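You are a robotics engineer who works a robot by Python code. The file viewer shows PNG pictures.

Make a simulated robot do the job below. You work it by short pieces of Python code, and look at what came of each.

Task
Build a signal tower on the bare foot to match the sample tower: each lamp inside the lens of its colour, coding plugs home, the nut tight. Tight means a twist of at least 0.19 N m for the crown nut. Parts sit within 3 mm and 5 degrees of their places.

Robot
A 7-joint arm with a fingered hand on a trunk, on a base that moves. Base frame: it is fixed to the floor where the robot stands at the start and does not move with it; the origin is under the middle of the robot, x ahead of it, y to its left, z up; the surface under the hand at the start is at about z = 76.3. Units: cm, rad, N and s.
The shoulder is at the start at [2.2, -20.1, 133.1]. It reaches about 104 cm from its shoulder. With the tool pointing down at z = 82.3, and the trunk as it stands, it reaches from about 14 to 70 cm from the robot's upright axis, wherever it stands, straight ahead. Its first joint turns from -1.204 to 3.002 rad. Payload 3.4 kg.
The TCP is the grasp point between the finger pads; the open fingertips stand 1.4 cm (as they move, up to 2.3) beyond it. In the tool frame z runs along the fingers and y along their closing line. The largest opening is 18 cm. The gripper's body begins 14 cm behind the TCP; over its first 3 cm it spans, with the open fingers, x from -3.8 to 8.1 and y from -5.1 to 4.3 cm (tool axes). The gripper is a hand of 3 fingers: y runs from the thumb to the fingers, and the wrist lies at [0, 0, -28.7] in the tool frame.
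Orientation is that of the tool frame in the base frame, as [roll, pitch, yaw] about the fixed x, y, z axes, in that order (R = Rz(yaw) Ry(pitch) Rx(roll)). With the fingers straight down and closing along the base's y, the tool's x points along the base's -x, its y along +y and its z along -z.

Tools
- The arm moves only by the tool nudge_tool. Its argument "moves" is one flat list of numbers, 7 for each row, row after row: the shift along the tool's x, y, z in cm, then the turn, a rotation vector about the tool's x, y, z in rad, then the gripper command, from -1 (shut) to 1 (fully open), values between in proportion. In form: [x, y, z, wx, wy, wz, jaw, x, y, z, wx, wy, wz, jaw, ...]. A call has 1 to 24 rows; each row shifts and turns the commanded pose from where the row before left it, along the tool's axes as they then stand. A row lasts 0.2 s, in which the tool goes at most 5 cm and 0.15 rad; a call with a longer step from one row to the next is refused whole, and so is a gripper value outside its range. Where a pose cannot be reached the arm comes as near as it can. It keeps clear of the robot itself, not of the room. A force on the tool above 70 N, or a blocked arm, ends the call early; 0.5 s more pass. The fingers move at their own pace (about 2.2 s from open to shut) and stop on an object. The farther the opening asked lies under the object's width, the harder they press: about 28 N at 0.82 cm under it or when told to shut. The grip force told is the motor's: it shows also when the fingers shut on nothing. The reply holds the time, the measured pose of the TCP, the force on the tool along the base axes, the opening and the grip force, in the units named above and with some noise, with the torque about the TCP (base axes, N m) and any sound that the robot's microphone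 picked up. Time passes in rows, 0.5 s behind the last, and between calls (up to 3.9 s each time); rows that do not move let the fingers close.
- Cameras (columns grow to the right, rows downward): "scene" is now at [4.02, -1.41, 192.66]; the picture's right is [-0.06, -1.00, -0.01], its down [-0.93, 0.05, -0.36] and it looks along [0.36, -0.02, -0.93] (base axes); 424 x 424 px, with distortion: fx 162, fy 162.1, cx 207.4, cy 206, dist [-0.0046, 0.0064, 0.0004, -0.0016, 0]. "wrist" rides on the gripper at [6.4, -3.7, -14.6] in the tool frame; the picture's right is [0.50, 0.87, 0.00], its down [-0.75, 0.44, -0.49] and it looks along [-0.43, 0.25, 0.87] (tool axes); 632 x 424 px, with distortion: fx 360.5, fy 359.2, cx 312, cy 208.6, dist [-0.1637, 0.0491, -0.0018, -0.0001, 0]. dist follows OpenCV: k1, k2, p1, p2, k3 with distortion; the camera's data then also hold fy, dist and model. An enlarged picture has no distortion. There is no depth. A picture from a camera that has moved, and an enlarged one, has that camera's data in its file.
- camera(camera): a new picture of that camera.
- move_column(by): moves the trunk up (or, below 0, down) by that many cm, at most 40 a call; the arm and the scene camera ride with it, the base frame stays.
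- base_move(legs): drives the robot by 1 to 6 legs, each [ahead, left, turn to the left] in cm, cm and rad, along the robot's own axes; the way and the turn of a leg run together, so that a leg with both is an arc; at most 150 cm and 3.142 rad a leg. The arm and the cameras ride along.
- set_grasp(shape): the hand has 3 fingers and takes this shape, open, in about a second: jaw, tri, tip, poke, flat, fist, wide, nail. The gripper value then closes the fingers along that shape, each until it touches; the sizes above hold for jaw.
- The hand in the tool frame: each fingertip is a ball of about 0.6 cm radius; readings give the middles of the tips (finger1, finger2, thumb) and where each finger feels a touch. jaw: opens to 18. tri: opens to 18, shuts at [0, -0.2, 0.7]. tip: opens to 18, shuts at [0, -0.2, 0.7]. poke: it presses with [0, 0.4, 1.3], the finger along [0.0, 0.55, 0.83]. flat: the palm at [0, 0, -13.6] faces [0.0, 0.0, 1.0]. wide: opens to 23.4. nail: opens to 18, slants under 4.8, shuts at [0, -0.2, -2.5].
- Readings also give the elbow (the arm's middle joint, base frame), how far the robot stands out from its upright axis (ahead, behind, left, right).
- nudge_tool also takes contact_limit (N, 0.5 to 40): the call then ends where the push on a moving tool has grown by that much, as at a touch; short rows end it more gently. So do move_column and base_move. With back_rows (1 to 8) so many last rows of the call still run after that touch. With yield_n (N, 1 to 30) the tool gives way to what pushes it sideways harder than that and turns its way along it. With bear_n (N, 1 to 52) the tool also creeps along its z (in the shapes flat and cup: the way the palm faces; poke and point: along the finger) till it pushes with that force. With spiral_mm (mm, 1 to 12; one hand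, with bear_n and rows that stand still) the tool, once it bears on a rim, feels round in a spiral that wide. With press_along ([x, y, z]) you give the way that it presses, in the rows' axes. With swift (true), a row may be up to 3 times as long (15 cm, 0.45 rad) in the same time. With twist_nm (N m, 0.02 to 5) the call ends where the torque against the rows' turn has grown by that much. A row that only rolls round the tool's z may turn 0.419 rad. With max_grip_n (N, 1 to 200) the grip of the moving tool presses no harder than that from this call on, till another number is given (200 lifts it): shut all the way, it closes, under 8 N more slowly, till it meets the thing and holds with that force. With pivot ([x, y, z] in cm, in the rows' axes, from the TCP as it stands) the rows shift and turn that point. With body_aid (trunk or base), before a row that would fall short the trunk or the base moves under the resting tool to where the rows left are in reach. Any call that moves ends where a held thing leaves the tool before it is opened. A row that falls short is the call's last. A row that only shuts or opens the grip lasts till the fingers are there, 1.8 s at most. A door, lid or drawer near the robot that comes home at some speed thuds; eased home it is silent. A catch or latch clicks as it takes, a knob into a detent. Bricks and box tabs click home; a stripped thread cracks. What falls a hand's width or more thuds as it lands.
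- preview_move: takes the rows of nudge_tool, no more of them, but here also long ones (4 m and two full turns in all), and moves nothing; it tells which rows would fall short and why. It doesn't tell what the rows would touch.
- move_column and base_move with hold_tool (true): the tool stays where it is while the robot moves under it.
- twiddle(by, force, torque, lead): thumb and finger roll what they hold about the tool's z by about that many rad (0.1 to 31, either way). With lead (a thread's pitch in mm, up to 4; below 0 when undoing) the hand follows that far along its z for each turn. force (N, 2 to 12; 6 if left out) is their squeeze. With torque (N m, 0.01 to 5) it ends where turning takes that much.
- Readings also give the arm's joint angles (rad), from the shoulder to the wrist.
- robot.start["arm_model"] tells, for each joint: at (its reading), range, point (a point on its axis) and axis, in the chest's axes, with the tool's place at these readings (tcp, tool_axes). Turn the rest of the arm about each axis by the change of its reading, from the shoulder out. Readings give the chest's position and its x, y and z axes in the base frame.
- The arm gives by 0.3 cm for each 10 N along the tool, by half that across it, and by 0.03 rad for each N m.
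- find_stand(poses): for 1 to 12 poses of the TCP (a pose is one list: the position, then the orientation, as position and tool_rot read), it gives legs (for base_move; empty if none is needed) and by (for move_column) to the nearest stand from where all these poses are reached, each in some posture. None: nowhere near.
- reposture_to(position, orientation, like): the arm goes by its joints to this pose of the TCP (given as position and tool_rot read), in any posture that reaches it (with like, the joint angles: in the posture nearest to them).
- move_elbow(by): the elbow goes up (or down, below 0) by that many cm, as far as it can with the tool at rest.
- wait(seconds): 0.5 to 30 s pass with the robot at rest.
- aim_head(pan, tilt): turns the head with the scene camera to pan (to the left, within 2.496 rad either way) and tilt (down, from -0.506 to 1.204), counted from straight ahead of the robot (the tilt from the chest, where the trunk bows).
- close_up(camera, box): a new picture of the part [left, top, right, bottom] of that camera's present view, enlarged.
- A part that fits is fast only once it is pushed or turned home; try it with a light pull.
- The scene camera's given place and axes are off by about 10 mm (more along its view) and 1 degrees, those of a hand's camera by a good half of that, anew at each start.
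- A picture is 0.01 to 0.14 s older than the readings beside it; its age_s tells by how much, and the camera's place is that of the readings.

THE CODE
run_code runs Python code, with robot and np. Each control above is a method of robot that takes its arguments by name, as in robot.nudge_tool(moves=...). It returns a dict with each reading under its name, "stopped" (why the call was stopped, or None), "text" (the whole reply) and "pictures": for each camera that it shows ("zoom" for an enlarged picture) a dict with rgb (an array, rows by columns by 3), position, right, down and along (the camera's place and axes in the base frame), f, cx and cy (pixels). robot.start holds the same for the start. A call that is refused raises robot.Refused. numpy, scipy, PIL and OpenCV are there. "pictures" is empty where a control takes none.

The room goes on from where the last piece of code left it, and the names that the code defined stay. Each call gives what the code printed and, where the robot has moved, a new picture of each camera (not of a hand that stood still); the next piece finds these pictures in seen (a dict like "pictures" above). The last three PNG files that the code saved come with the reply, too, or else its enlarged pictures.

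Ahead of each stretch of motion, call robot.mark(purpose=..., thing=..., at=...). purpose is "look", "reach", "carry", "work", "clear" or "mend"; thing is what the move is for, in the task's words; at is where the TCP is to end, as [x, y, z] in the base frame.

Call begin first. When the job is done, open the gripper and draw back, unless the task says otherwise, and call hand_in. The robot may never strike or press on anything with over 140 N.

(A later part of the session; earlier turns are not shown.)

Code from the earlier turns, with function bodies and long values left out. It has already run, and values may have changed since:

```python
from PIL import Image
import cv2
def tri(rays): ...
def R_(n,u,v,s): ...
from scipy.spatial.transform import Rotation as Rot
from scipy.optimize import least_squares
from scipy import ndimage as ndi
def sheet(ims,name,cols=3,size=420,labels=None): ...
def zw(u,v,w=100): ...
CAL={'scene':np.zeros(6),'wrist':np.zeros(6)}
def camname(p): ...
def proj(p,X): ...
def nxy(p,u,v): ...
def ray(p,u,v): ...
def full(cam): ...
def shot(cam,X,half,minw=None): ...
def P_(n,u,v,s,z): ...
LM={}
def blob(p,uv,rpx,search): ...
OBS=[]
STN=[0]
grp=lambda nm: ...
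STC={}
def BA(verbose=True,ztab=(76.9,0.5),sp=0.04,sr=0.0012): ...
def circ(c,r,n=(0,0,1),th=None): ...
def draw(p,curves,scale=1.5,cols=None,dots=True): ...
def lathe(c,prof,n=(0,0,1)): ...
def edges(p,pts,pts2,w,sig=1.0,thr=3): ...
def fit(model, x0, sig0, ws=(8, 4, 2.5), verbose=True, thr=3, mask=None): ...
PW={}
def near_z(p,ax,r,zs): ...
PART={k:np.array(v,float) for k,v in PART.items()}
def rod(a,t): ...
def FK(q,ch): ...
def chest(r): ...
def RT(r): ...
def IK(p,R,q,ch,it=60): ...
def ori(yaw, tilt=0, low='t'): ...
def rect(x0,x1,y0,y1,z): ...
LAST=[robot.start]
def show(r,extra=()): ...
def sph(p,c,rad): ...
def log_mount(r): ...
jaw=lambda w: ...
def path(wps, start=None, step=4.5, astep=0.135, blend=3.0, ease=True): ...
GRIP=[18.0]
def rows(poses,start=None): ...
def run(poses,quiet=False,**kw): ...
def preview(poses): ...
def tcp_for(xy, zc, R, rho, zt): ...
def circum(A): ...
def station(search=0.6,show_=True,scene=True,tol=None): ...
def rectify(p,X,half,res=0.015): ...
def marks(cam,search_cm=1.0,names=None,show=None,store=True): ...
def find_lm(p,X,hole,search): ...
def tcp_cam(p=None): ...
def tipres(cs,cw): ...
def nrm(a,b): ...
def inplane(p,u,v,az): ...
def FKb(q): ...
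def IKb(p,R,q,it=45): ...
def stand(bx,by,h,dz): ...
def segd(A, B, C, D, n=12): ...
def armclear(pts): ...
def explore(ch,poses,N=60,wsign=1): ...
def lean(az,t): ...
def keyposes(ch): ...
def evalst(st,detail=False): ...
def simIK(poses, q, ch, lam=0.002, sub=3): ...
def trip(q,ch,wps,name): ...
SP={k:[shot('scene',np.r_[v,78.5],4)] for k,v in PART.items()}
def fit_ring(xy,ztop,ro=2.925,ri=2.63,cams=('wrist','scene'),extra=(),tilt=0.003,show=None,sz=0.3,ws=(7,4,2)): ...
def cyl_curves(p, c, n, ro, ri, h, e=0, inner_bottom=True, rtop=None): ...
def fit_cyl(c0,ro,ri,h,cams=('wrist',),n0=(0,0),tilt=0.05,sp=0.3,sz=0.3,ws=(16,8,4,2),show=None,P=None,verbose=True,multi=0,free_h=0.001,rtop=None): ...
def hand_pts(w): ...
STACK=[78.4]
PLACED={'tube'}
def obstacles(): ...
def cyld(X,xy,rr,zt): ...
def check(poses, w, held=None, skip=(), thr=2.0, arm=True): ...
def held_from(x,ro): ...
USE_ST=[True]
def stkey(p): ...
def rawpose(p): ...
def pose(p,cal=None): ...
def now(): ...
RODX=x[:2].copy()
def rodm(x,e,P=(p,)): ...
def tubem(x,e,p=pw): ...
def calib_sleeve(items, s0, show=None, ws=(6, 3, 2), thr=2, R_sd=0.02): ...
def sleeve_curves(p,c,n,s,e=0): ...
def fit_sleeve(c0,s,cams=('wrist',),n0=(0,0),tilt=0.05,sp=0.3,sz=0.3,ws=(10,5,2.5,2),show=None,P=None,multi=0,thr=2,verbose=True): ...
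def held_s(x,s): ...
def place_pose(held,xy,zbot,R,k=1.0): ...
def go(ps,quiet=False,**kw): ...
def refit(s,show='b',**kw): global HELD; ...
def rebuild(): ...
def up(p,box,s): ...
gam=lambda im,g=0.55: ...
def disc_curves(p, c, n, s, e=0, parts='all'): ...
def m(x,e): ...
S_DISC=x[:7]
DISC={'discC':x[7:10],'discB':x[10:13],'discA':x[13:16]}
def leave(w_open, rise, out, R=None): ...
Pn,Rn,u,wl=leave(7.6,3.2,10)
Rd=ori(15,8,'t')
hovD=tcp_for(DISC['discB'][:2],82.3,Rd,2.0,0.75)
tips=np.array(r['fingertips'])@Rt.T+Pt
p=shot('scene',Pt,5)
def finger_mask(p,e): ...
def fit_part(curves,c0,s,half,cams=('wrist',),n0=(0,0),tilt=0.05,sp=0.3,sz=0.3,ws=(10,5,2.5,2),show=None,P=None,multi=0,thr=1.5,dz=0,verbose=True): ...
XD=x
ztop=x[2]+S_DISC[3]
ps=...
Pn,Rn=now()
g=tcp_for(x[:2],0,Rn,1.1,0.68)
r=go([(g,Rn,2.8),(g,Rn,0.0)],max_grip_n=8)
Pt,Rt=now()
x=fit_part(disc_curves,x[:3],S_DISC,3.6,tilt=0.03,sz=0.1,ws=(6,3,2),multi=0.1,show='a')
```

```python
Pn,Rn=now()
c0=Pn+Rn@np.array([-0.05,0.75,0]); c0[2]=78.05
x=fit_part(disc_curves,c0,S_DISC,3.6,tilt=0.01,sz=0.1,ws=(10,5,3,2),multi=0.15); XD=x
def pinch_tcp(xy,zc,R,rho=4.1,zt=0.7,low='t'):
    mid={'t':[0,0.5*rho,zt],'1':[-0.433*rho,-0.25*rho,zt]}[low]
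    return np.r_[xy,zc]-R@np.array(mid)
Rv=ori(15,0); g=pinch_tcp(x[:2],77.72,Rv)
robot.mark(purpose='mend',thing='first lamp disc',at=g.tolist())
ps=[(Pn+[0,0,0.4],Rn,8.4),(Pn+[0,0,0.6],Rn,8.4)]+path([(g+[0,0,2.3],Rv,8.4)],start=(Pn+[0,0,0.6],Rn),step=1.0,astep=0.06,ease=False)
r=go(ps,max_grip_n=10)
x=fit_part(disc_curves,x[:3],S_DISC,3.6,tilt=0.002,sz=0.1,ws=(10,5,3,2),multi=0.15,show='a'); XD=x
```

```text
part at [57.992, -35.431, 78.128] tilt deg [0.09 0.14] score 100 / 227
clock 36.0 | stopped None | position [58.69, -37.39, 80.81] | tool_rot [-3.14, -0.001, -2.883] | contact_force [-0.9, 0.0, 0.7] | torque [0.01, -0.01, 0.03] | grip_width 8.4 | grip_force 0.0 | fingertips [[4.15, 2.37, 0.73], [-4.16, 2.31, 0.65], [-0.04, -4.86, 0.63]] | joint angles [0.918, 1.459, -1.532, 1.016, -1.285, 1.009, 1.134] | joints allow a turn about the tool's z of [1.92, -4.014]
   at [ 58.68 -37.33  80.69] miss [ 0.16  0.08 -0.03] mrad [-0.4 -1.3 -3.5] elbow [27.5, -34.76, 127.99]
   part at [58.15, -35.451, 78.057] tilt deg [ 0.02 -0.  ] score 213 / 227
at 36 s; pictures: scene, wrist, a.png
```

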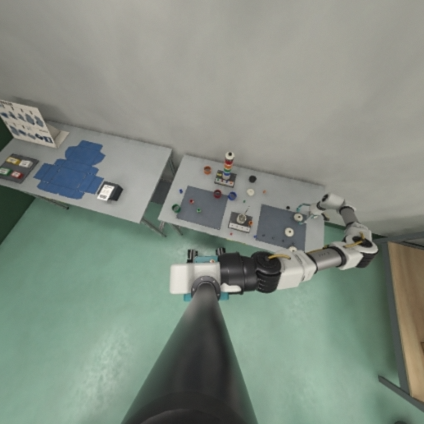

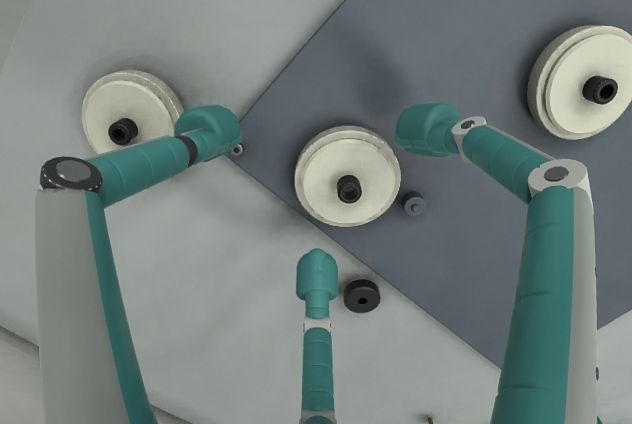

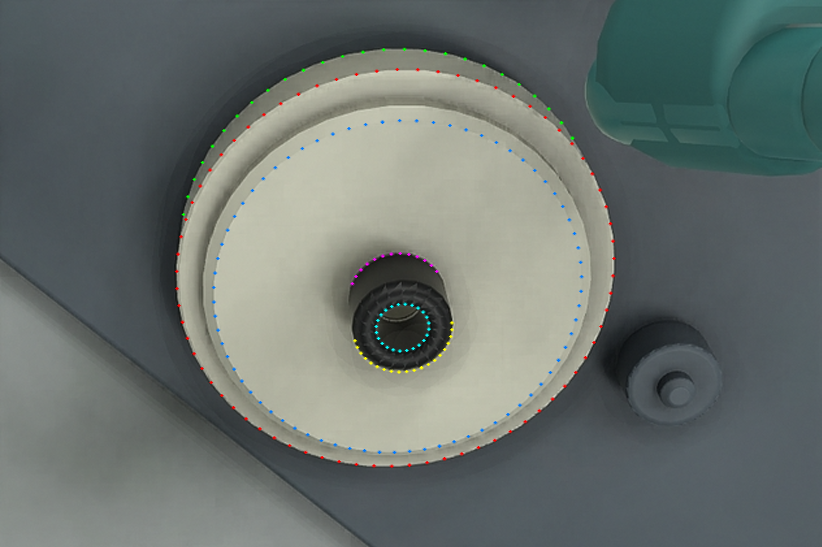

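```python
g=pinch_tcp(x[:2],77.68,Rv,rho=4.05)
robot.mark(purpose='reach',thing='first lamp disc',at=g.tolist())
r=go(path([(g,Rv,8.4)],step=0.45,ease=False),contact_limit=2.5)
Pt,Rt=now(); print(np.array(r['fingertips'])@Rt.T+Pt)
r=go([(Pt,Rt,5.2)],max_grip_n=10)
def report_touch(r,c,zref):
    Pt,Rt=now()
    for key in ('fingertips','touch'):
        L=[t for t in r.get(key,[]) if t is not None]
        if L: T=np.array(L)@Rt.T+Pt; print('  ',key,'radius',np.linalg.norm(T[:,:2]-c[:2],axis=1),'height',T[:,2]-zref)
x=fit_part(disc_curves,x[:3],S_DISC,3.6,tilt=0.03,sz=0.1,ws=(10,5,3,2),multi=0.15,show='a'); report_touch(r,x,x[2]-1.0)
Pt,Rt=now(); print('disc in tool',Rt.T@(x[:3]-Pt))
```

```text
clock 37.7 | stopped None | position [58.65, -37.63, 78.37] | tool_rot [-3.139, -0.001, -2.886] | contact_force [-0.3, 0.0, -0.2] | torque [0.03, 0.0, 0.04] | grip_width 8.4 | grip_force 0.0 | fingertips [[4.15, 2.37, 0.73], [-4.16, 2.31, 0.65], [-0.04, -4.86, 0.63]] | joint angles [0.874, 1.417, -1.543, 0.956, -1.239, 0.969, 1.098] | joints allow a turn about the tool's z of [1.92, -4.014]
   at [ 58.63 -37.57  78.2 ] miss [-0.05 -0.17 -0.18] mrad [ 0.2  0.4 -4.1] elbow [28.27, -34.32, 126.93]
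[[ 54.01 -36.34  77.47]
 [ 62.06 -34.28  77.55]
 [ 59.9  -42.26  77.57]]
clock 42.9 | stopped None | position [58.66, -37.6, 78.38] | tool_rot [-3.14, 0.0, -2.882] | contact_force [-0.7, 1.0, 0.3] | torque [-0.02, 0.0, -0.01] | grip_width 5.67 | grip_force 9.7 | fingertips [[3.28, 1.4, 0.61], [-3.38, 1.26, 0.63], [-0.03, -2.6, 0.35]] | joint angles [0.876, 1.417, -1.543, 0.958, -1.241, 0.969, 1.1] | mean force [-0.08, -0.09, -0.28] | touch [[2.93, 1.41, 0.66], [-3.04, 1.33, 0.58], None] | joints allow a turn about the tool's z of [1.92, -4.014]
   at [ 58.63 -37.54  78.2 ] miss [ 0.    0.03 -0.  ] mrad [-0.5 -0.4  0.3] elbow [28.27, -34.32, 126.93]
   part at [58.331, -35.552, 77.773] tilt deg [ 0.02 -0.22] score 82 / 227
   fingertips radius [3.55 3.25 4.6 ] height [0.82 0.79 1.08]
   touch radius [3.2 2.9] height [0.77 0.84]
disc in tool [-0.22  2.    0.42]
at 43 s; pictures: scene, wrist, a.png
```

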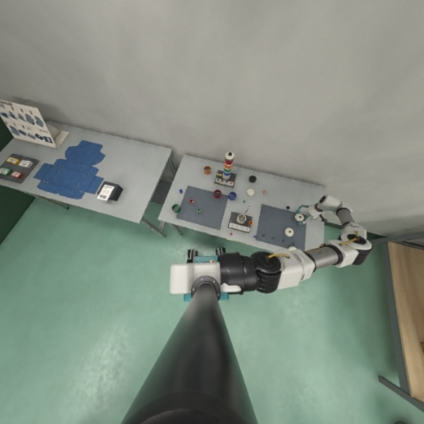

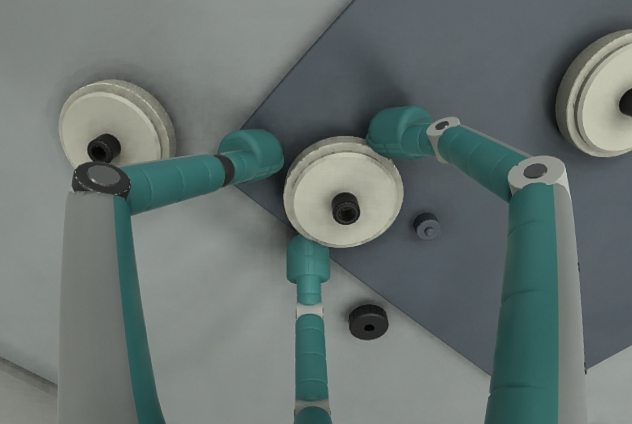

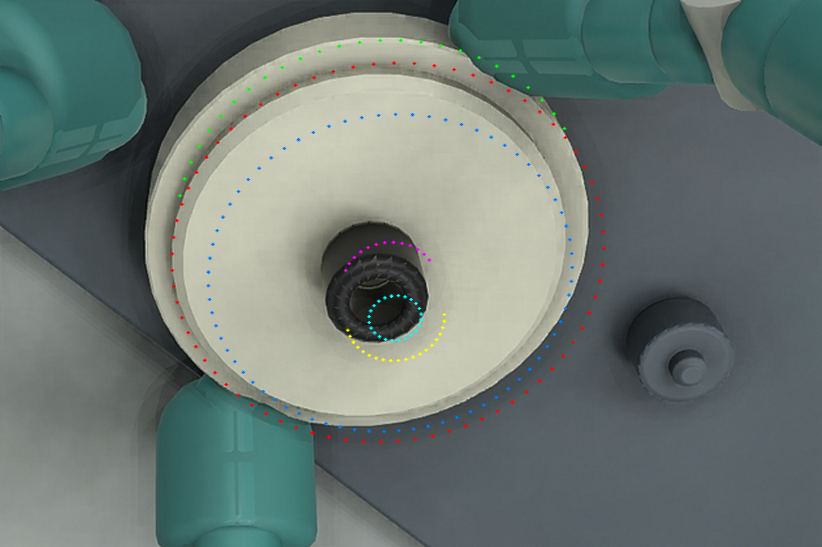

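```python
Pt,Rt=now(); c0=Pt+Rt@np.array([-0.05,1.45,0.3])
x=fit_part(disc_curves,c0,S_DISC,3.6,tilt=0.03,sz=0.2,ws=(10,5,3,2),multi=0.15,show='a'); report_touch(r,x,x[2]-1.0)
print('disc in tool',Rt.T@(x[:3]-Pt))
```

```text
part at [58.218, -36.119, 78.095] tilt deg [-0.44  1.76] score 182 / 227
   fingertips radius [3.24 3.42 4.08] height [0.49 0.47 0.75]
   touch radius [2.89 3.08] height [0.44 0.52]
disc in tool [0.04 1.48 0.1 ]
at 43 s; pictures: a.png
```

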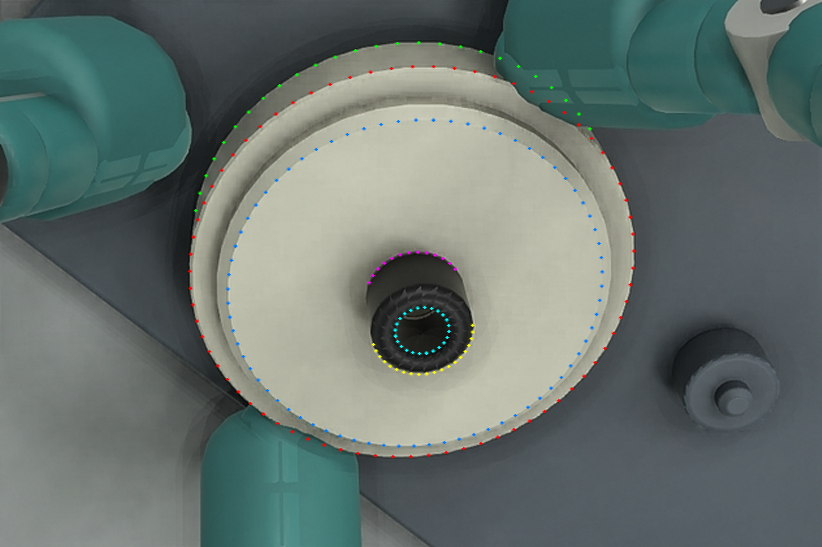

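```python
def held_d(x,hb=1.1,R=2.96):
    P,Rr=now(); n=nrm(x[3],x[4]); return (Rr.T@(x[:3]-n*hb-P),Rr.T@n,R,hb)
HELD=held_d(x); PLACED.add('discB'); RODTOP=104.78
def carry_path(goal,Rg_,w,lift=5,side=6.5,over=0.8,via=(),step=4):
    Pn,Rn=now(); prev=via[-1][0] if via else Pn
    d=(goal-prev)[:2]; d/=np.linalg.norm(d)
    return path([(Pn+[0,0,lift],Rn,w)]+list(via)+[(goal-np.r_[d*side,-over-0.8],Rg_,w),(goal+[0,0,over],Rg_,w),(goal,Rg_,w)],step=step,blend=2.5)
Pn,Rn=now(); g1,R1=place_pose(HELD,RODX,RODTOP+1.1,Rn,0.7)
ps=carry_path(g1,R1,5.2,step=3.6); check(ps,5.6,HELD); preview(ps)
robot.mark(purpose='carry',thing='first lamp disc',at=place_pose(HELD,RODX,81.7,ori(15,17),0)[0].tolist())
r=go(ps)
station(0.5,False); rebuild()
def refit_d(curves=disc_curves,s=None,show='a',half=3.6,**kw):
    global HELD
    s=S_DISC if s is None else s
    P,R=now(); c=P+R@(HELD[0]+HELD[1]*HELD[3]); n=R@HELD[1]
    x=fit_part(curves,c,s,half,n0=n[:2]/n[2],show=show,**{**dict(multi=0.12,ws=(8,4,2.5,2),tilt=0.08),**kw}); HELD=held_d(x,HELD[3],HELD[2]); b=P+R@HELD[0]
    print('   bottom centre',np.round(b,3).tolist(),'off the rod',np.round(b[:2]-RODX,3).tolist(),'in tool',HELD[0],HELD[1]); return x
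x=refit_d(cams=('wrist','scene'))
```

```text
clearances under 2.0: {} q [ 1.29  1.31 -1.16  2.13 -1.55  1.71  2.46] elbow [ 33. -31. 130.] armclear 23
17 rows: every row is in reach | fingertips at the last pose, as now bent (base frame): [[40.3, 3.2, 106.6], [46.7, 4.8, 106.7], [44.5, 0.2, 106.8]]
clock 46.9 | stopped None | position [43.68, 2.55, 107.2] | tool_rot [3.123, -0.002, -2.877] | contact_force [-1.0, -0.3, -0.4] | torque [-0.01, 0.01, -0.01] | grip_width 5.64 | grip_force 10.3 | fingertips [[3.28, 1.4, 0.61], [-3.38, 1.26, 0.63], [-0.03, -2.6, 0.35]] | joint angles [1.206, 1.3, -1.07, 2.154, -1.567, 1.731, 2.484] | touch [[2.85, 1.41, 0.61], [-2.96, 1.25, 0.59], None] | joints allow a turn about the tool's z of [0.524, -5.411]
   at [ 43.68   2.45 107.31] miss [-0.35 -0.32  0.26] mrad [-5.3  0.8  6.4] elbow [33.13, -30.69, 130.41]
scene n 11 / 11 median err [-0.01 -0.02] 
wrist n 8 / 8 median err [-0.01  0.01] ['LM1', 'LM3', 'F2', 'F3', 'F4', 'S2', 'S4', 'H4']
   part at [43.273, 3.913, 107.118] tilt deg [-0.1   1.75] score 270 / 454
   bottom centre [43.275, 3.88, 106.018] off the rod [-0.337, -0.305] in tool [0.03 1.44 1.21] [-0.    0.05 -1.  ]
at 47 s; pictures: scene, wrist, a.png
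```

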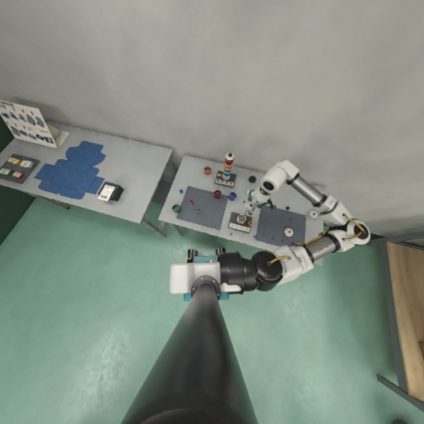

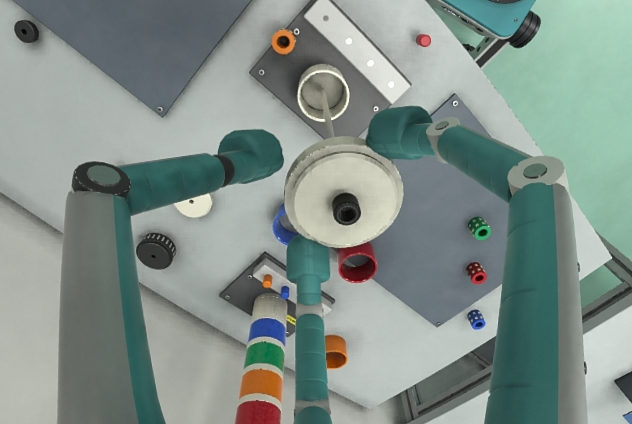

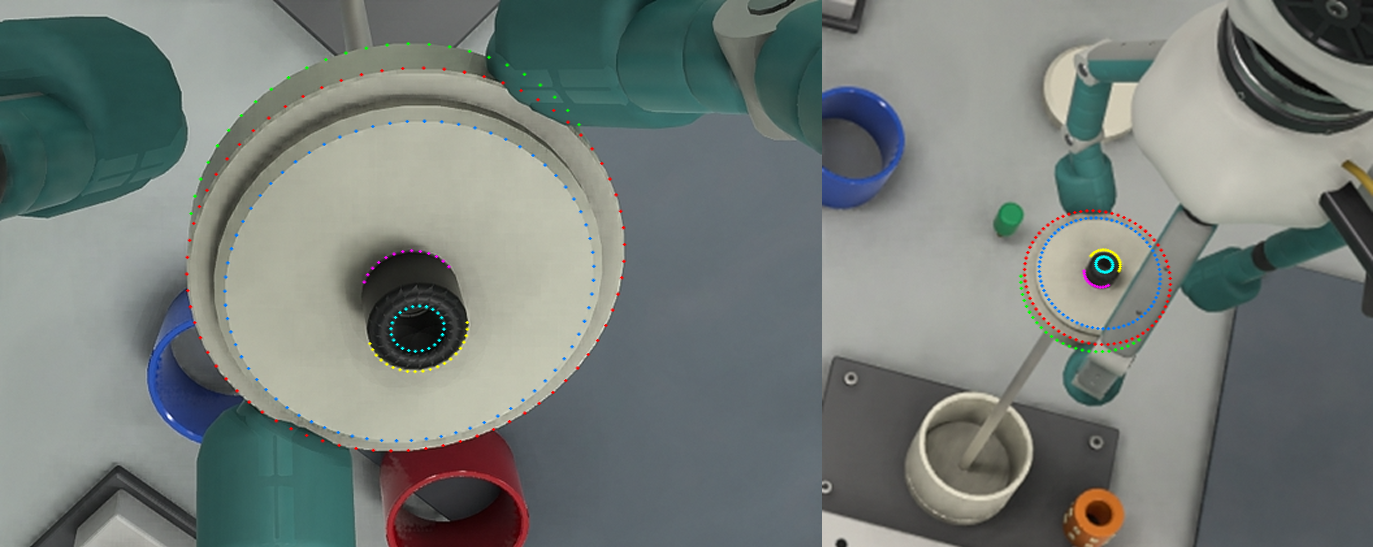

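```python
Pn,Rn=now(); g1,R1=place_pose(HELD,RODX,RODTOP+0.35,Rn,1.0)
r=go(path([(g1,R1,5.2)],step=0.5,ease=False))
station(0.5,False,scene=False); rebuild(); x=refit_d(cams=('wrist',))
```

```text
clock 47.9 | stopped None | position [44.17, 3.06, 106.25] | tool_rot [3.093, 0.004, -2.878] | contact_force [0.3, 0.0, -0.4] | torque [-0.01, 0.01, -0.03] | grip_width 5.64 | grip_force 10.2 | fingertips [[3.28, 1.4, 0.61], [-3.38, 1.26, 0.63], [-0.03, -2.6, 0.35]] | joint angles [1.182, 1.314, -1.073, 2.142, -1.569, 1.684, 2.457] | touch [[2.9, 1.46, 0.59], [-3.05, 1.22, 0.59], None] | joints allow a turn about the tool's z of [0.524, -5.411]
   at [ 44.14   2.93 106.38] miss [0.11 0.19 0.11] mrad [-0.2 -0.7 -0.7] elbow [32.64, -31.14, 130.06]
wrist n 7 / 7 median err [0.06 0.18] ['LM3', 'F2', 'F3', 'F4', 'S2', 'S4', 'H4']
   part at [43.713, 4.311, 106.284] tilt deg [-0.11  0.12] score 159 / 227
   bottom centre [43.715, 4.309, 105.184] off the rod [0.103, 0.124] in tool [0.01 1.45 1.24] [-0.    0.05 -1.  ]
at 48 s; pictures: scene, wrist, a.png
```

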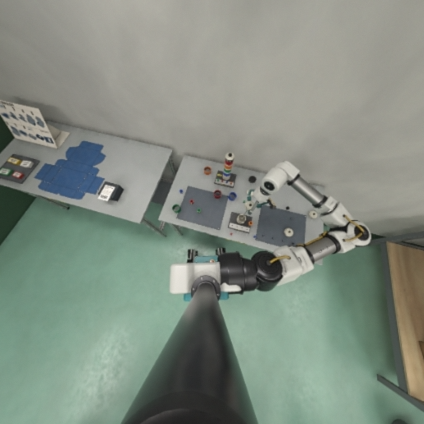

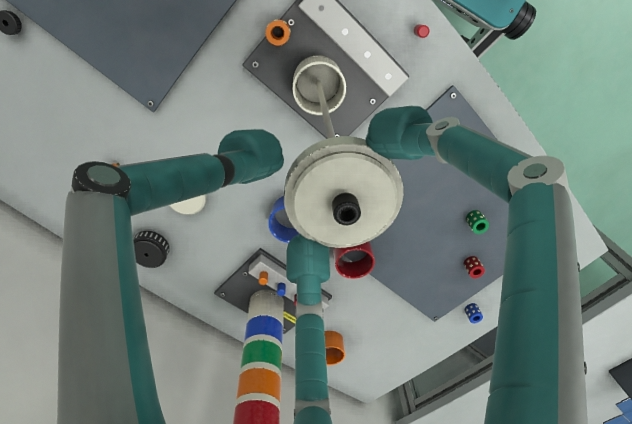

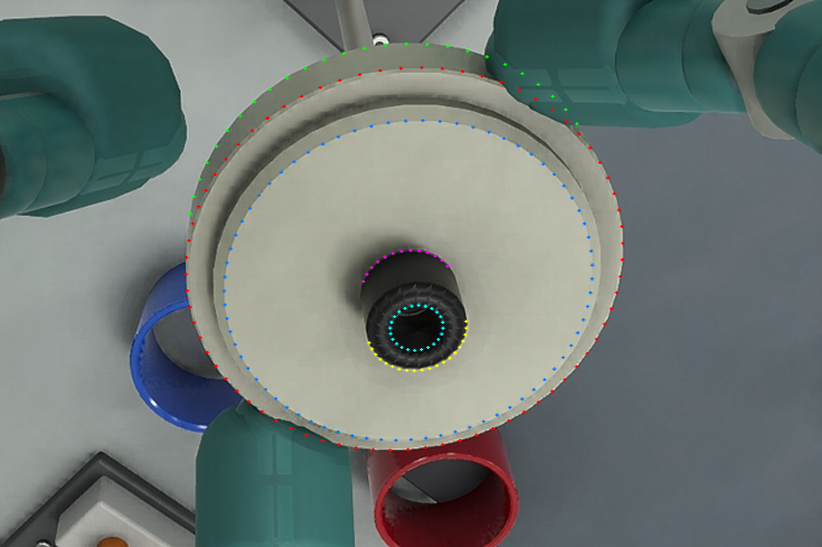

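```python
def local_station(search=0.5,verbose=False):
    STN[0]+=1; USE_ST[0]=False
    ob=marks('wrist',search,store=False); USE_ST[0]=True
    if len(ob)>2:
        E=np.array([o['err'] for o in ob]); ob=[o for o in ob if np.linalg.norm(o['err']-np.median(E,0))<0.25]
    ob=[o for o in ob if np.linalg.norm(o['err'])<0.45]
    if not ob: return 0
    o,R=ob[0]['raw']; L=np.array([LM[b['lm']] for b in ob]); XY=np.array([b['xy'] for b in ob])
    def res(s):
        c=CAL['wrist']+s; Y=Rot.from_rotvec(c[:3]).inv().apply((L-o)@R-c[3:])
        return np.r_[((Y[:,:2]/Y[:,2:]-XY)/np.hypot(0.0003,0.015/Y[:,2:])).ravel(),s[:3]/0.0025,s[3:]/0.07]
    s=least_squares(res,np.zeros(6),loss='soft_l1',f_scale=2.5,x_scale=[.0025]*3+[.07]*3).x
    STC[(STN[0],'wrist')]=s; OBS.extend(ob); return len(ob)
meas=now
EST=[None,None,0.005]
def est(): return EST[0].copy(),EST[1].copy()
_path=path
def path(wps,start=None,**kw): return _path(wps,start=start or est(),**kw)
def rows(poses,start=None):
    P,R=start or est(); out=[]; w0=GRIP[0]
    for p,Rn,w in poses:
        if w is not None: w0=w
        out+=[*(R.T@(p-P)),*Rot.from_matrix(R.T@Rn).as_rotvec(),jaw(w0)]; P,R=p,Rn
    return [float(x) for x in out],w0
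def run(poses,quiet=False,**kw):
    st=est(); r=None; L=[st[0]]+[p[0] for p in poses]; dist=sum(np.linalg.norm(a-b) for a,b in zip(L[1:],L[:-1]))+30*Rot.from_matrix(st[1].T@poses[-1][1]).magnitude()
    for i in range(0,len(poses),24):
        m,w=rows(poses[i:i+24],st); GRIP[0]=w
        r=robot.nudge_tool(moves=m,**kw); LAST[0]=r; st=poses[min(i+23,len(poses)-1)][:2]
        if not quiet: show(r)
        if r['stopped'] or any('out of reach' in k for k in r): r['short']=True; break
    EST[0],EST[1]=st[0].copy(),st[1].copy(); EST[2]+=(0.006*dist)**2+0.0003*(dist>0.01); r['dist']=dist
    return r
def go(ps,quiet=False,lm=True,**kw):
    P0=est()[0]; r=run(ps,quiet,**kw); n=local_station() if lm else 0; P1,R1=now()
    if r.get('short'):
        L=[P0]+[p[0] for p in ps]; best=None
        for j,(a,b) in enumerate(zip(L[:-1],L[1:])):
            d=b-a; t=np.clip((P1-a)@d/(d@d+1e-9),0,1); q=a+d*t
            if best is None or np.linalg.norm(q-P1)<best[0]: best=(np.linalg.norm(q-P1),q,ps[j][1])
        EST[0],EST[1]=best[1].copy(),best[2].copy()
    if 'yield_n' in kw or 'bear_n' in kw: EST[2]+=0.05
    e=P1-EST[0]; er=Rot.from_matrix(R1@EST[1].T).as_rotvec()
    if r['dist']>0.01:
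        K=EST[2]/(EST[2]+0.008); EST[0]=EST[0]+K*e; EST[1]=Rot.from_rotvec(K*er).as_matrix()@EST[1]; EST[2]*=1-K
    print('   at',P1,'miss',e,'mrad',(er*1000).round(1),'marks',n,'elbow',r['elbow']); return r
def show(r,extra=()):
    LAST[0]=r
    out=['t %.1f'%r['clock'],'F %s'%r['contact_force'],'grip %s/%sN'%(r['grip_width'],r['grip_force']),'tips %s'%r['fingertips'],'q %s'%r['joint angles']]
    if r['stopped']: out.insert(0,'STOP '+r['stopped'][:70])
    skip={'clock','stopped','position','tool_rot','contact_force','torque','grip_width','grip_force','fingertips','joint angles','text','pictures','shape','elbow','trunk travel left (down, up)','robot x, y, heading','stands out','chest position','chest axes','head pan, tilt',"joints allow a turn about the tool's z of"}
    print(' | '.join(out+['%s %s'%(k,r[k]) for k in r if k not in skip and not k.startswith('stopped in')]+['%s %s'%(k,r.get(k)) for k in extra]))
Pn,Rn=now(); EST[0]=Pn-np.array([0.05,0.06,0.03]); EST[1]=Rn
g1,R1=place_pose(HELD,RODX,RODTOP+0.15,Rn,0); g2=g1-[0,0,3.3]
ps=[(g1,R1,5.2)]+path([(g2,R1,5.2)],start=(g1,R1),step=0.3,ease=False)
r=go(ps,contact_limit=3)
x=refit_d(cams=('wrist',))
```

```text
t 51.0 | F [-0.9, 0.2, 0.7] | grip 5.64/10.3N | tips [[3.38, 1.4, 0.65], [-3.38, 1.26, 0.63], [-0.03, -2.6, 0.35]] | q [1.117, 1.321, -1.105, 2.143, -1.63, 1.611, 2.445] | touch [[2.98, 1.43, 0.53], [-2.91, 1.34, 0.56], None]
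   at [ 44.12   2.78 102.8 ] miss [0.1  0.05 0.  ] mrad [2.7 0.2 1.6] marks 7 elbow [32.16, -31.3, 129.14]
   part at [43.688, 4.236, 102.743] tilt deg [ 0.02 -0.26] score 173 / 227
   bottom centre [43.687, 4.241, 101.643] off the rod [0.076, 0.056] in tool [0.04 1.47 1.23] [-0.    0.04 -1.  ]
at 51 s; pictures: scene, wrist, a.png
```

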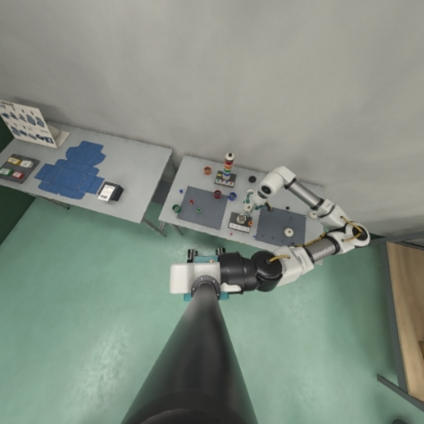

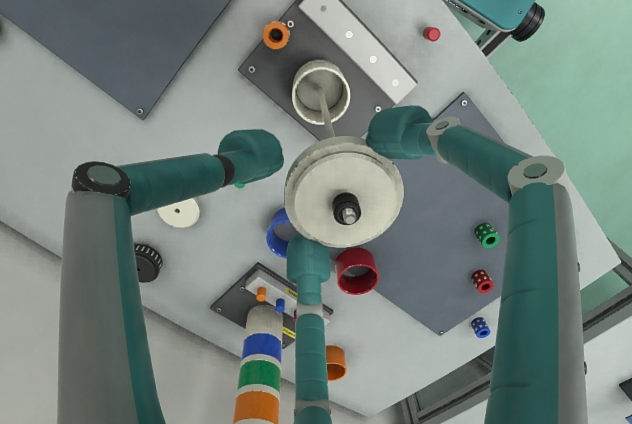

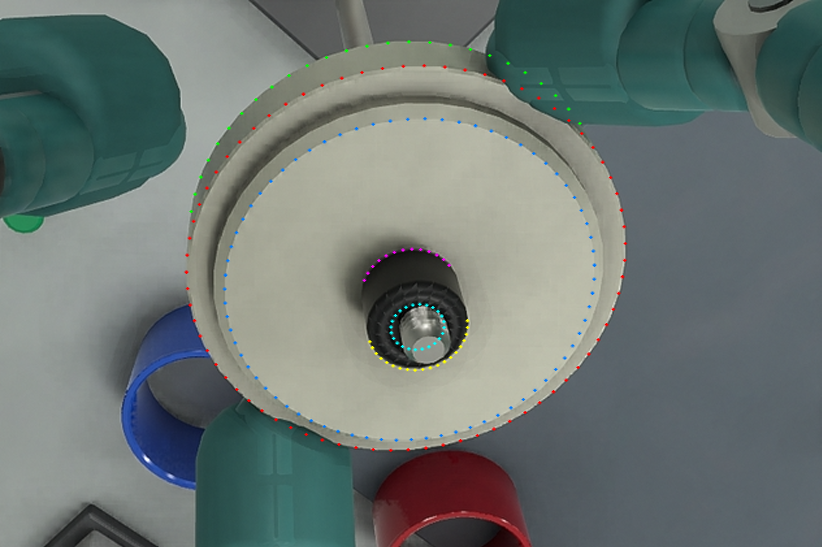

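```python
def slide_path(piv,yaw,t0,t1,z0,z_lean,z_end,w,low='t',step=0.6,off=(0,0)):
    out=[]; n=int(np.ceil((z0-z_end)/step))
    for z in np.linspace(z0,z_end,n+1)[1:]:
        f=np.clip((z0-z)/(z0-z_lean),0,1); R=ori(yaw,t0+(t1-t0)*f,low)
        out.append((np.r_[RODX+off,z]-R@piv,R,w))
    return out
Pn,Rn=now(); piv=np.array([0.03,1.44,0.57]); z0=(Pn+Rn@piv)[2]; print(z0,Rot.from_matrix(Rn@ori(15,2.8).T).as_rotvec())
ps=slide_path(piv,15,2.8,17.5,z0,94.5,84.0,5.2,step=1.0)
check(ps,5.6,skip=('stack',)); preview(ps)
r=go(ps,contact_limit=5)
P,R=now(); x=fit_part(disc_curves,np.r_[RODX,(P+R@piv)[2]+0.45],S_DISC,3.6,tilt=0.03,multi=0.1,ws=(8,4,2.5,2),show='a'); report_touch(r,x,x[2]-1)
```

```text
102.30136595832481 [-0. -0.  0.]
clearances under 2.0: {'rod': '1.3@12', 'lampO': '1.8@18'} q [ 0.77  1.37 -1.31  1.88 -1.6   0.95  2.06] elbow [ 29. -33. 126.] armclear 3
19 rows: every row is in reach | fingertips at the last pose, as now bent (base frame): [[40.5, 3.6, 84.0], [47.0, 5.2, 84.0], [44.8, 0.7, 83.0]]
t 59.2 | F [0.2, 1.7, 0.0] | grip 5.64/10.0N | tips [[3.41, 1.28, 0.6], [-3.27, 1.2, 0.56], [-0.03, -2.6, 0.35]] | q [0.744, 1.363, -1.265, 1.894, -1.621, 0.97, 2.093] | touch [[2.96, 1.29, 0.55], [-2.91, 1.22, 0.58], None]
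   at [44.08  2.79 84.22] miss [0.04 0.09 0.11] mrad [1.2 0.3 0.4] marks 6 elbow [29.05, -33.17, 125.8]
   part at [43.61, 4.234, 84.516] tilt deg [ 0.41 -1.39] score 155 / 227
   fingertips radius [3.33 3.36 3.89] height [ 0.52  0.53 -0.41]
   touch radius [2.88 3.  ] height [0.57 0.52]
at 59 s; pictures: scene, wrist, a.png
```

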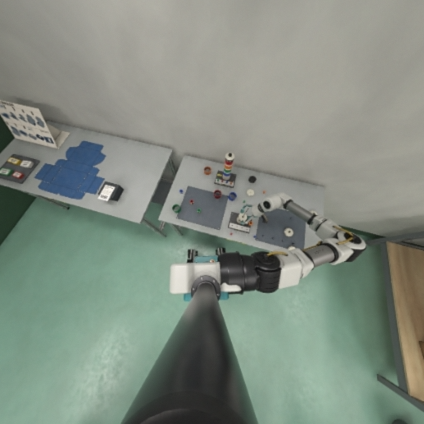

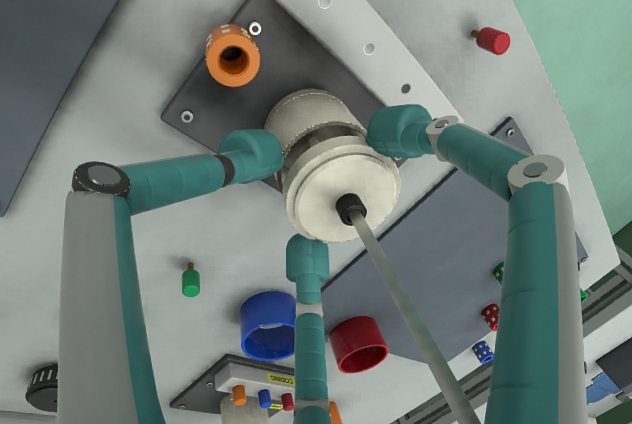

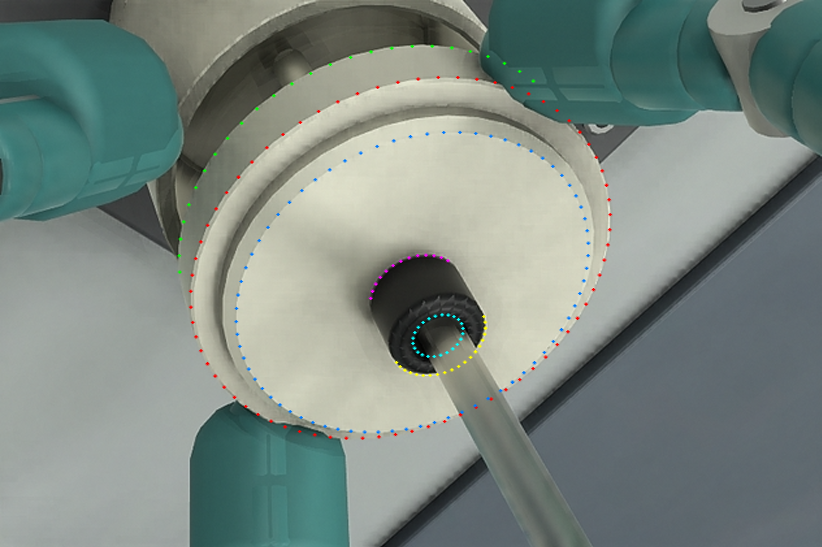

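```python
P,R=est()
r=go(path([(P-[0,0,2.1],R,5.2)],step=0.3,ease=False),contact_limit=3.5)
P,R=now(); x=fit_part(disc_curves,np.r_[RODX,(P+R@piv)[2]+0.45],S_DISC,3.6,tilt=0.03,multi=0.1,ws=(8,4,2.5,2),show='a'); report_touch(r,x,x[2]-1)
# places of the lamps and lenses from the scene camera, with the stored views
full('scene')
def lamp_curves(p,c,n,s,e=0): return sleeve_curves(p,c,n,s,e)[:6]
for p in (PW['lamp'],PW['lens']): p.pop('stk',None); p.pop('arc',None)
pl=shot('wrist',np.r_[PART['lampO'],78.6],2.2)
S_LAMP=calib_sleeve([(PW['lamp'],[42.75,-2.98,79.75]),(pl,[42.75,-2.98,79.75])],[1.25,1.25,0.75,0.68,0.07,2.6,2.6],'b',ws=(8,4,2))
S_LENS=calib_sleeve([(PW['lens'],[59.6,14.55,80.25]),(SP['lensB'][1],[59.6,14.55,80.25]),(SP['lensR'][1],[57.95,26.2,80.55])],[2.94,2.93,2.67,2.64,0.05,3.7,3.65],'c',ws=(6,3,2),R_sd=0.005)
```

```text
STOP stopped in row 8: the force on the tool changed by as much as was aske | t 61.6 | F [-0.2, -0.5, 1.6] | grip 5.63/10.2N | tips [[3.41, 1.28, 0.6], [-3.19, 1.15, 0.63], [-0.03, -2.6, 0.35]] | q [0.721, 1.335, -1.276, 1.859, -1.635, 0.944, 2.08] | touch [[3.16, 1.33, 0.57], [-2.97, 1.23, 0.57], None]
   at [44.14  2.91 82.34] miss [ 0.06  0.14 -0.  ] mrad [0.  1.1 0.5] marks 4 elbow [29.34, -32.66, 124.87]
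   part at [43.638, 4.313, 82.667] tilt deg [ 0.17 -0.  ] score 141 / 227
   fingertips radius [3.29 3.31 3.86] height [ 0.49  0.42 -0.44]
   touch radius [3.04 3.09] height [0.54 0.5 ]
fit [1.296, 1.291, 0.697, 0.688, 0.067, 2.719, 2.67, 42.747, -2.99, 79.752, 42.764, -2.981, 79.743] n 413 in 389 med 0.21
fit [2.965, 2.903, 2.712, 2.561, -0.044, 3.644, 3.697, 59.593, 14.649, 80.252, 59.588, 14.856, 80.099, 57.847, 26.236, 80.61] n 396 in 289 med 0.51
at 62 s; pictures: scene, wrist, a.png, b.png, c.png
```

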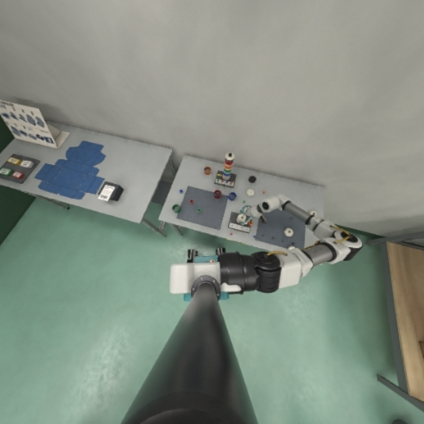

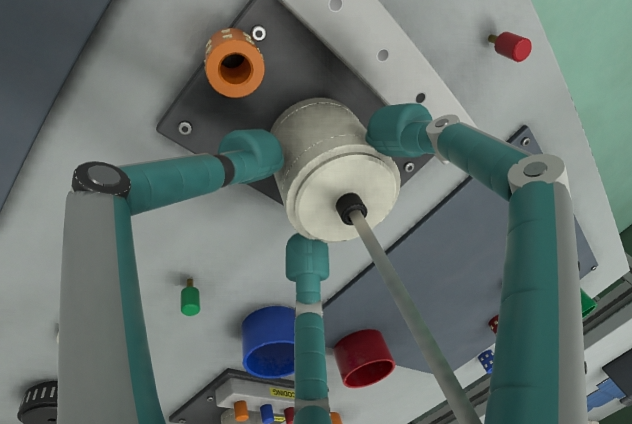

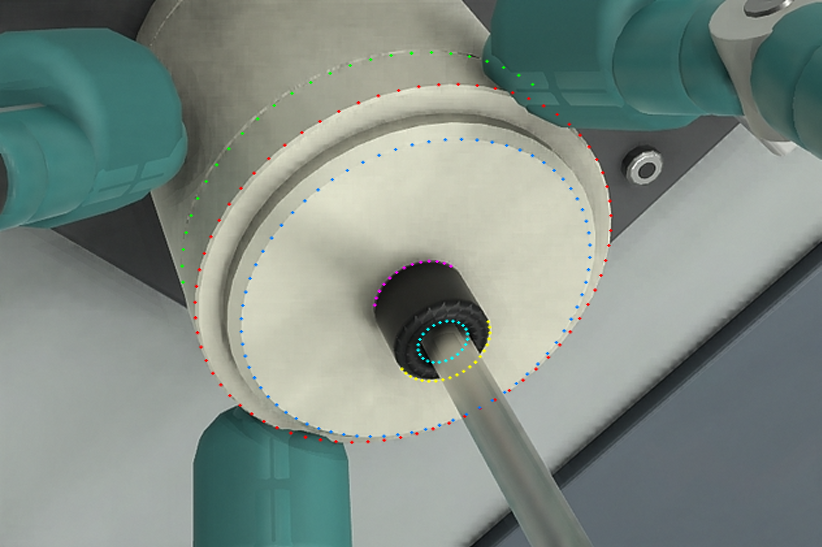

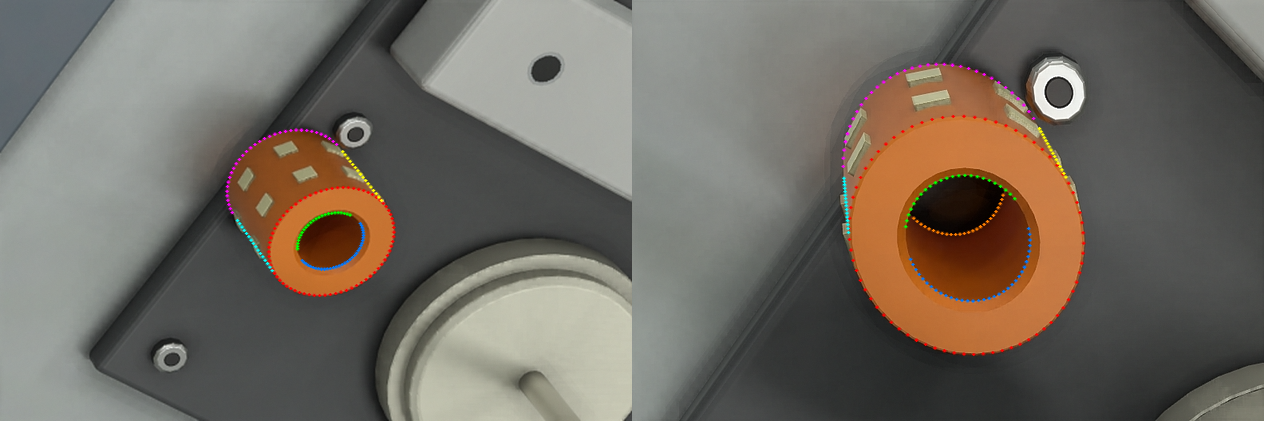

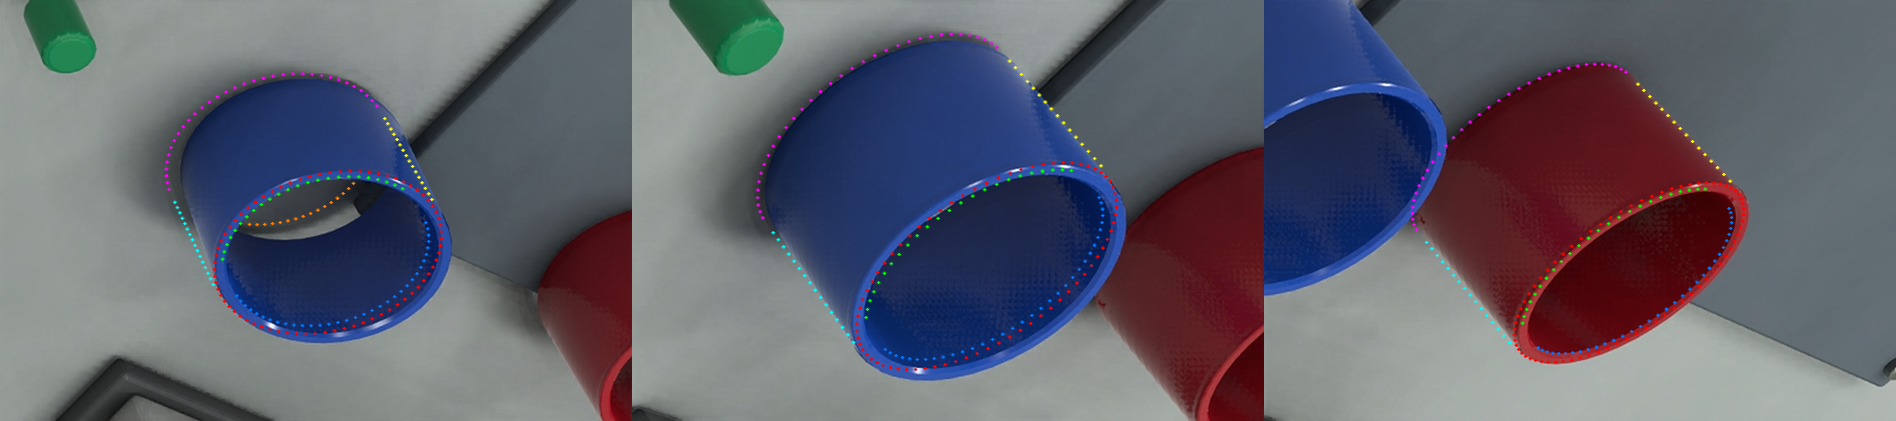

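```python
S_LAMP=np.array([1.296,1.291,0.697,0.688,0.067,2.72,2.67]); S_LENS=np.array([2.945,2.93,2.67,2.64,0.05,3.7,3.65])
full('scene'); TOP={}
ims=[]
for k,z in dict(lampB=79.3,lampR=79.6,lampG=79.6,lensG=80.5,lensR=80.6,lensO=80.3,lensB=80.3).items():
    s=S_LAMP if k[:4]=='lamp' else S_LENS
    P=[SP[k][0],shot('scene',np.r_[PART[k],78.5],4)]
    for p in P: p.pop('arc',None); p.pop('stk',None)
    print(k,end=''); x=fit_part(sleeve_curves,np.r_[PART[k],z],s,4,P=P,tilt=0.003 if k[:4]=='lamp' else 0.03,sz=0.15,multi=0.25,ws=(8,5,3),thr=2); TOP[k]=x; PART[k]=x[:2].copy()
    for p in P:
        im=draw(p,sleeve_curves(p,x[:3],nrm(x[3],x[4]),s),4); u,v=((proj(p,x[:3]-[0,0,1.5])+.5)*4).astype(int); ims.append(cv2.getRectSubPix(im,(360,360),(float(u),float(v))))
sheet(ims,'a',6,300)
STACK[0]=83.2
Pn,Rn=est(); u=-Rn[:2,2]; u=np.r_[u/np.linalg.norm(u),0]
for yaw,low in ((15,'t'),(5,'t'),(100,'1')):
    Rl=ori(yaw,26,low); hv=tcp_for(PART['lampB'],78.4,Rl,1.9,0.7)+[0,0,4.5]
    ps=path([(Pn+[0,0,3],Rn,8.2),(Pn+u*1.5+[0,0,16],Rn,8.2),(np.r_[RODX+u[:2]*2,109.5],Rn,4.4),(np.r_[45,16,109.5],None,4.4),(hv+[0,-2,6],Rl,4.4),(hv,Rl,4.4),(hv-[0,0,4.5],Rl,4.4)],blend=4)
    check(ps,8.2); preview(ps)
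```

```text
lampB   part at [51.765, 54.634, 79.118] tilt deg [-0.01  0.05] score 376 / 402
lampR   part at [45.77, 43.68, 79.521] tilt deg [0.02 0.05] score 362 / 422
lampG   part at [40.685, 35.999, 79.348] tilt deg [ 0.03 -0.01] score 356 / 432
lensG   part at [36.952, 52.651, 80.573] tilt deg [0.21 6.41] score 348 / 450
lensR   part at [57.969, 26.495, 80.644] tilt deg [ 2.7  -0.78] score 347 / 450
lensO   part at [76.338, 40.454, 80.104] tilt deg [ 1.64 -1.63] score 313 / 444
lensB   part at [59.6, 14.79, 80.633] tilt deg [ 2.85 -5.03] score 347 / 450
clearances under 2.0: {'rod': '1.2@0', 'stack': '0.4@0', 'lampO': '0.6@0'} q [ 0.98  0.05 -1.2   0.72 -1.82  1.05  2.15] elbow [ 39.  11. 113.] armclear 3
22 rows: every row is in reach | fingertips at the last pose, as now bent (base frame): [[48.5, 54.9, 79.2], [54.9, 56.5, 79.2], [52.7, 52.3, 77.7]]
clearances under 2.0: {'rod': '1.2@0', 'stack': '0.4@0', 'lampO': '0.6@0'} q [ 0.96  0.09 -1.21  0.85 -1.92  1.    2.43] elbow [ 39.   9. 112.] armclear 1
22 rows: every row is in reach | fingertips at the last pose, as now bent (base frame): [[48.6, 55.5, 79.2], [55.2, 56.0, 79.2], [52.3, 52.2, 77.7]]
clearances under 2.0: {'rod': '1.2@0', 'stack': '0.4@0', 'lampO': '0.6@0', 'lampR': '1.9@23'} q [ 1.02  0.13 -1.4   1.04 -2.12  0.92  1.1 ] elbow [ 41.   8. 114.] armclear 2
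24 rows: every row is in reach | fingertips at the last pose, as now bent (base frame): [[51.5, 51.4, 77.1], [50.3, 57.3, 79.6], [54.6, 54.8, 79.5]]
at 62 s; pictures: scene, wrist, a.png
```

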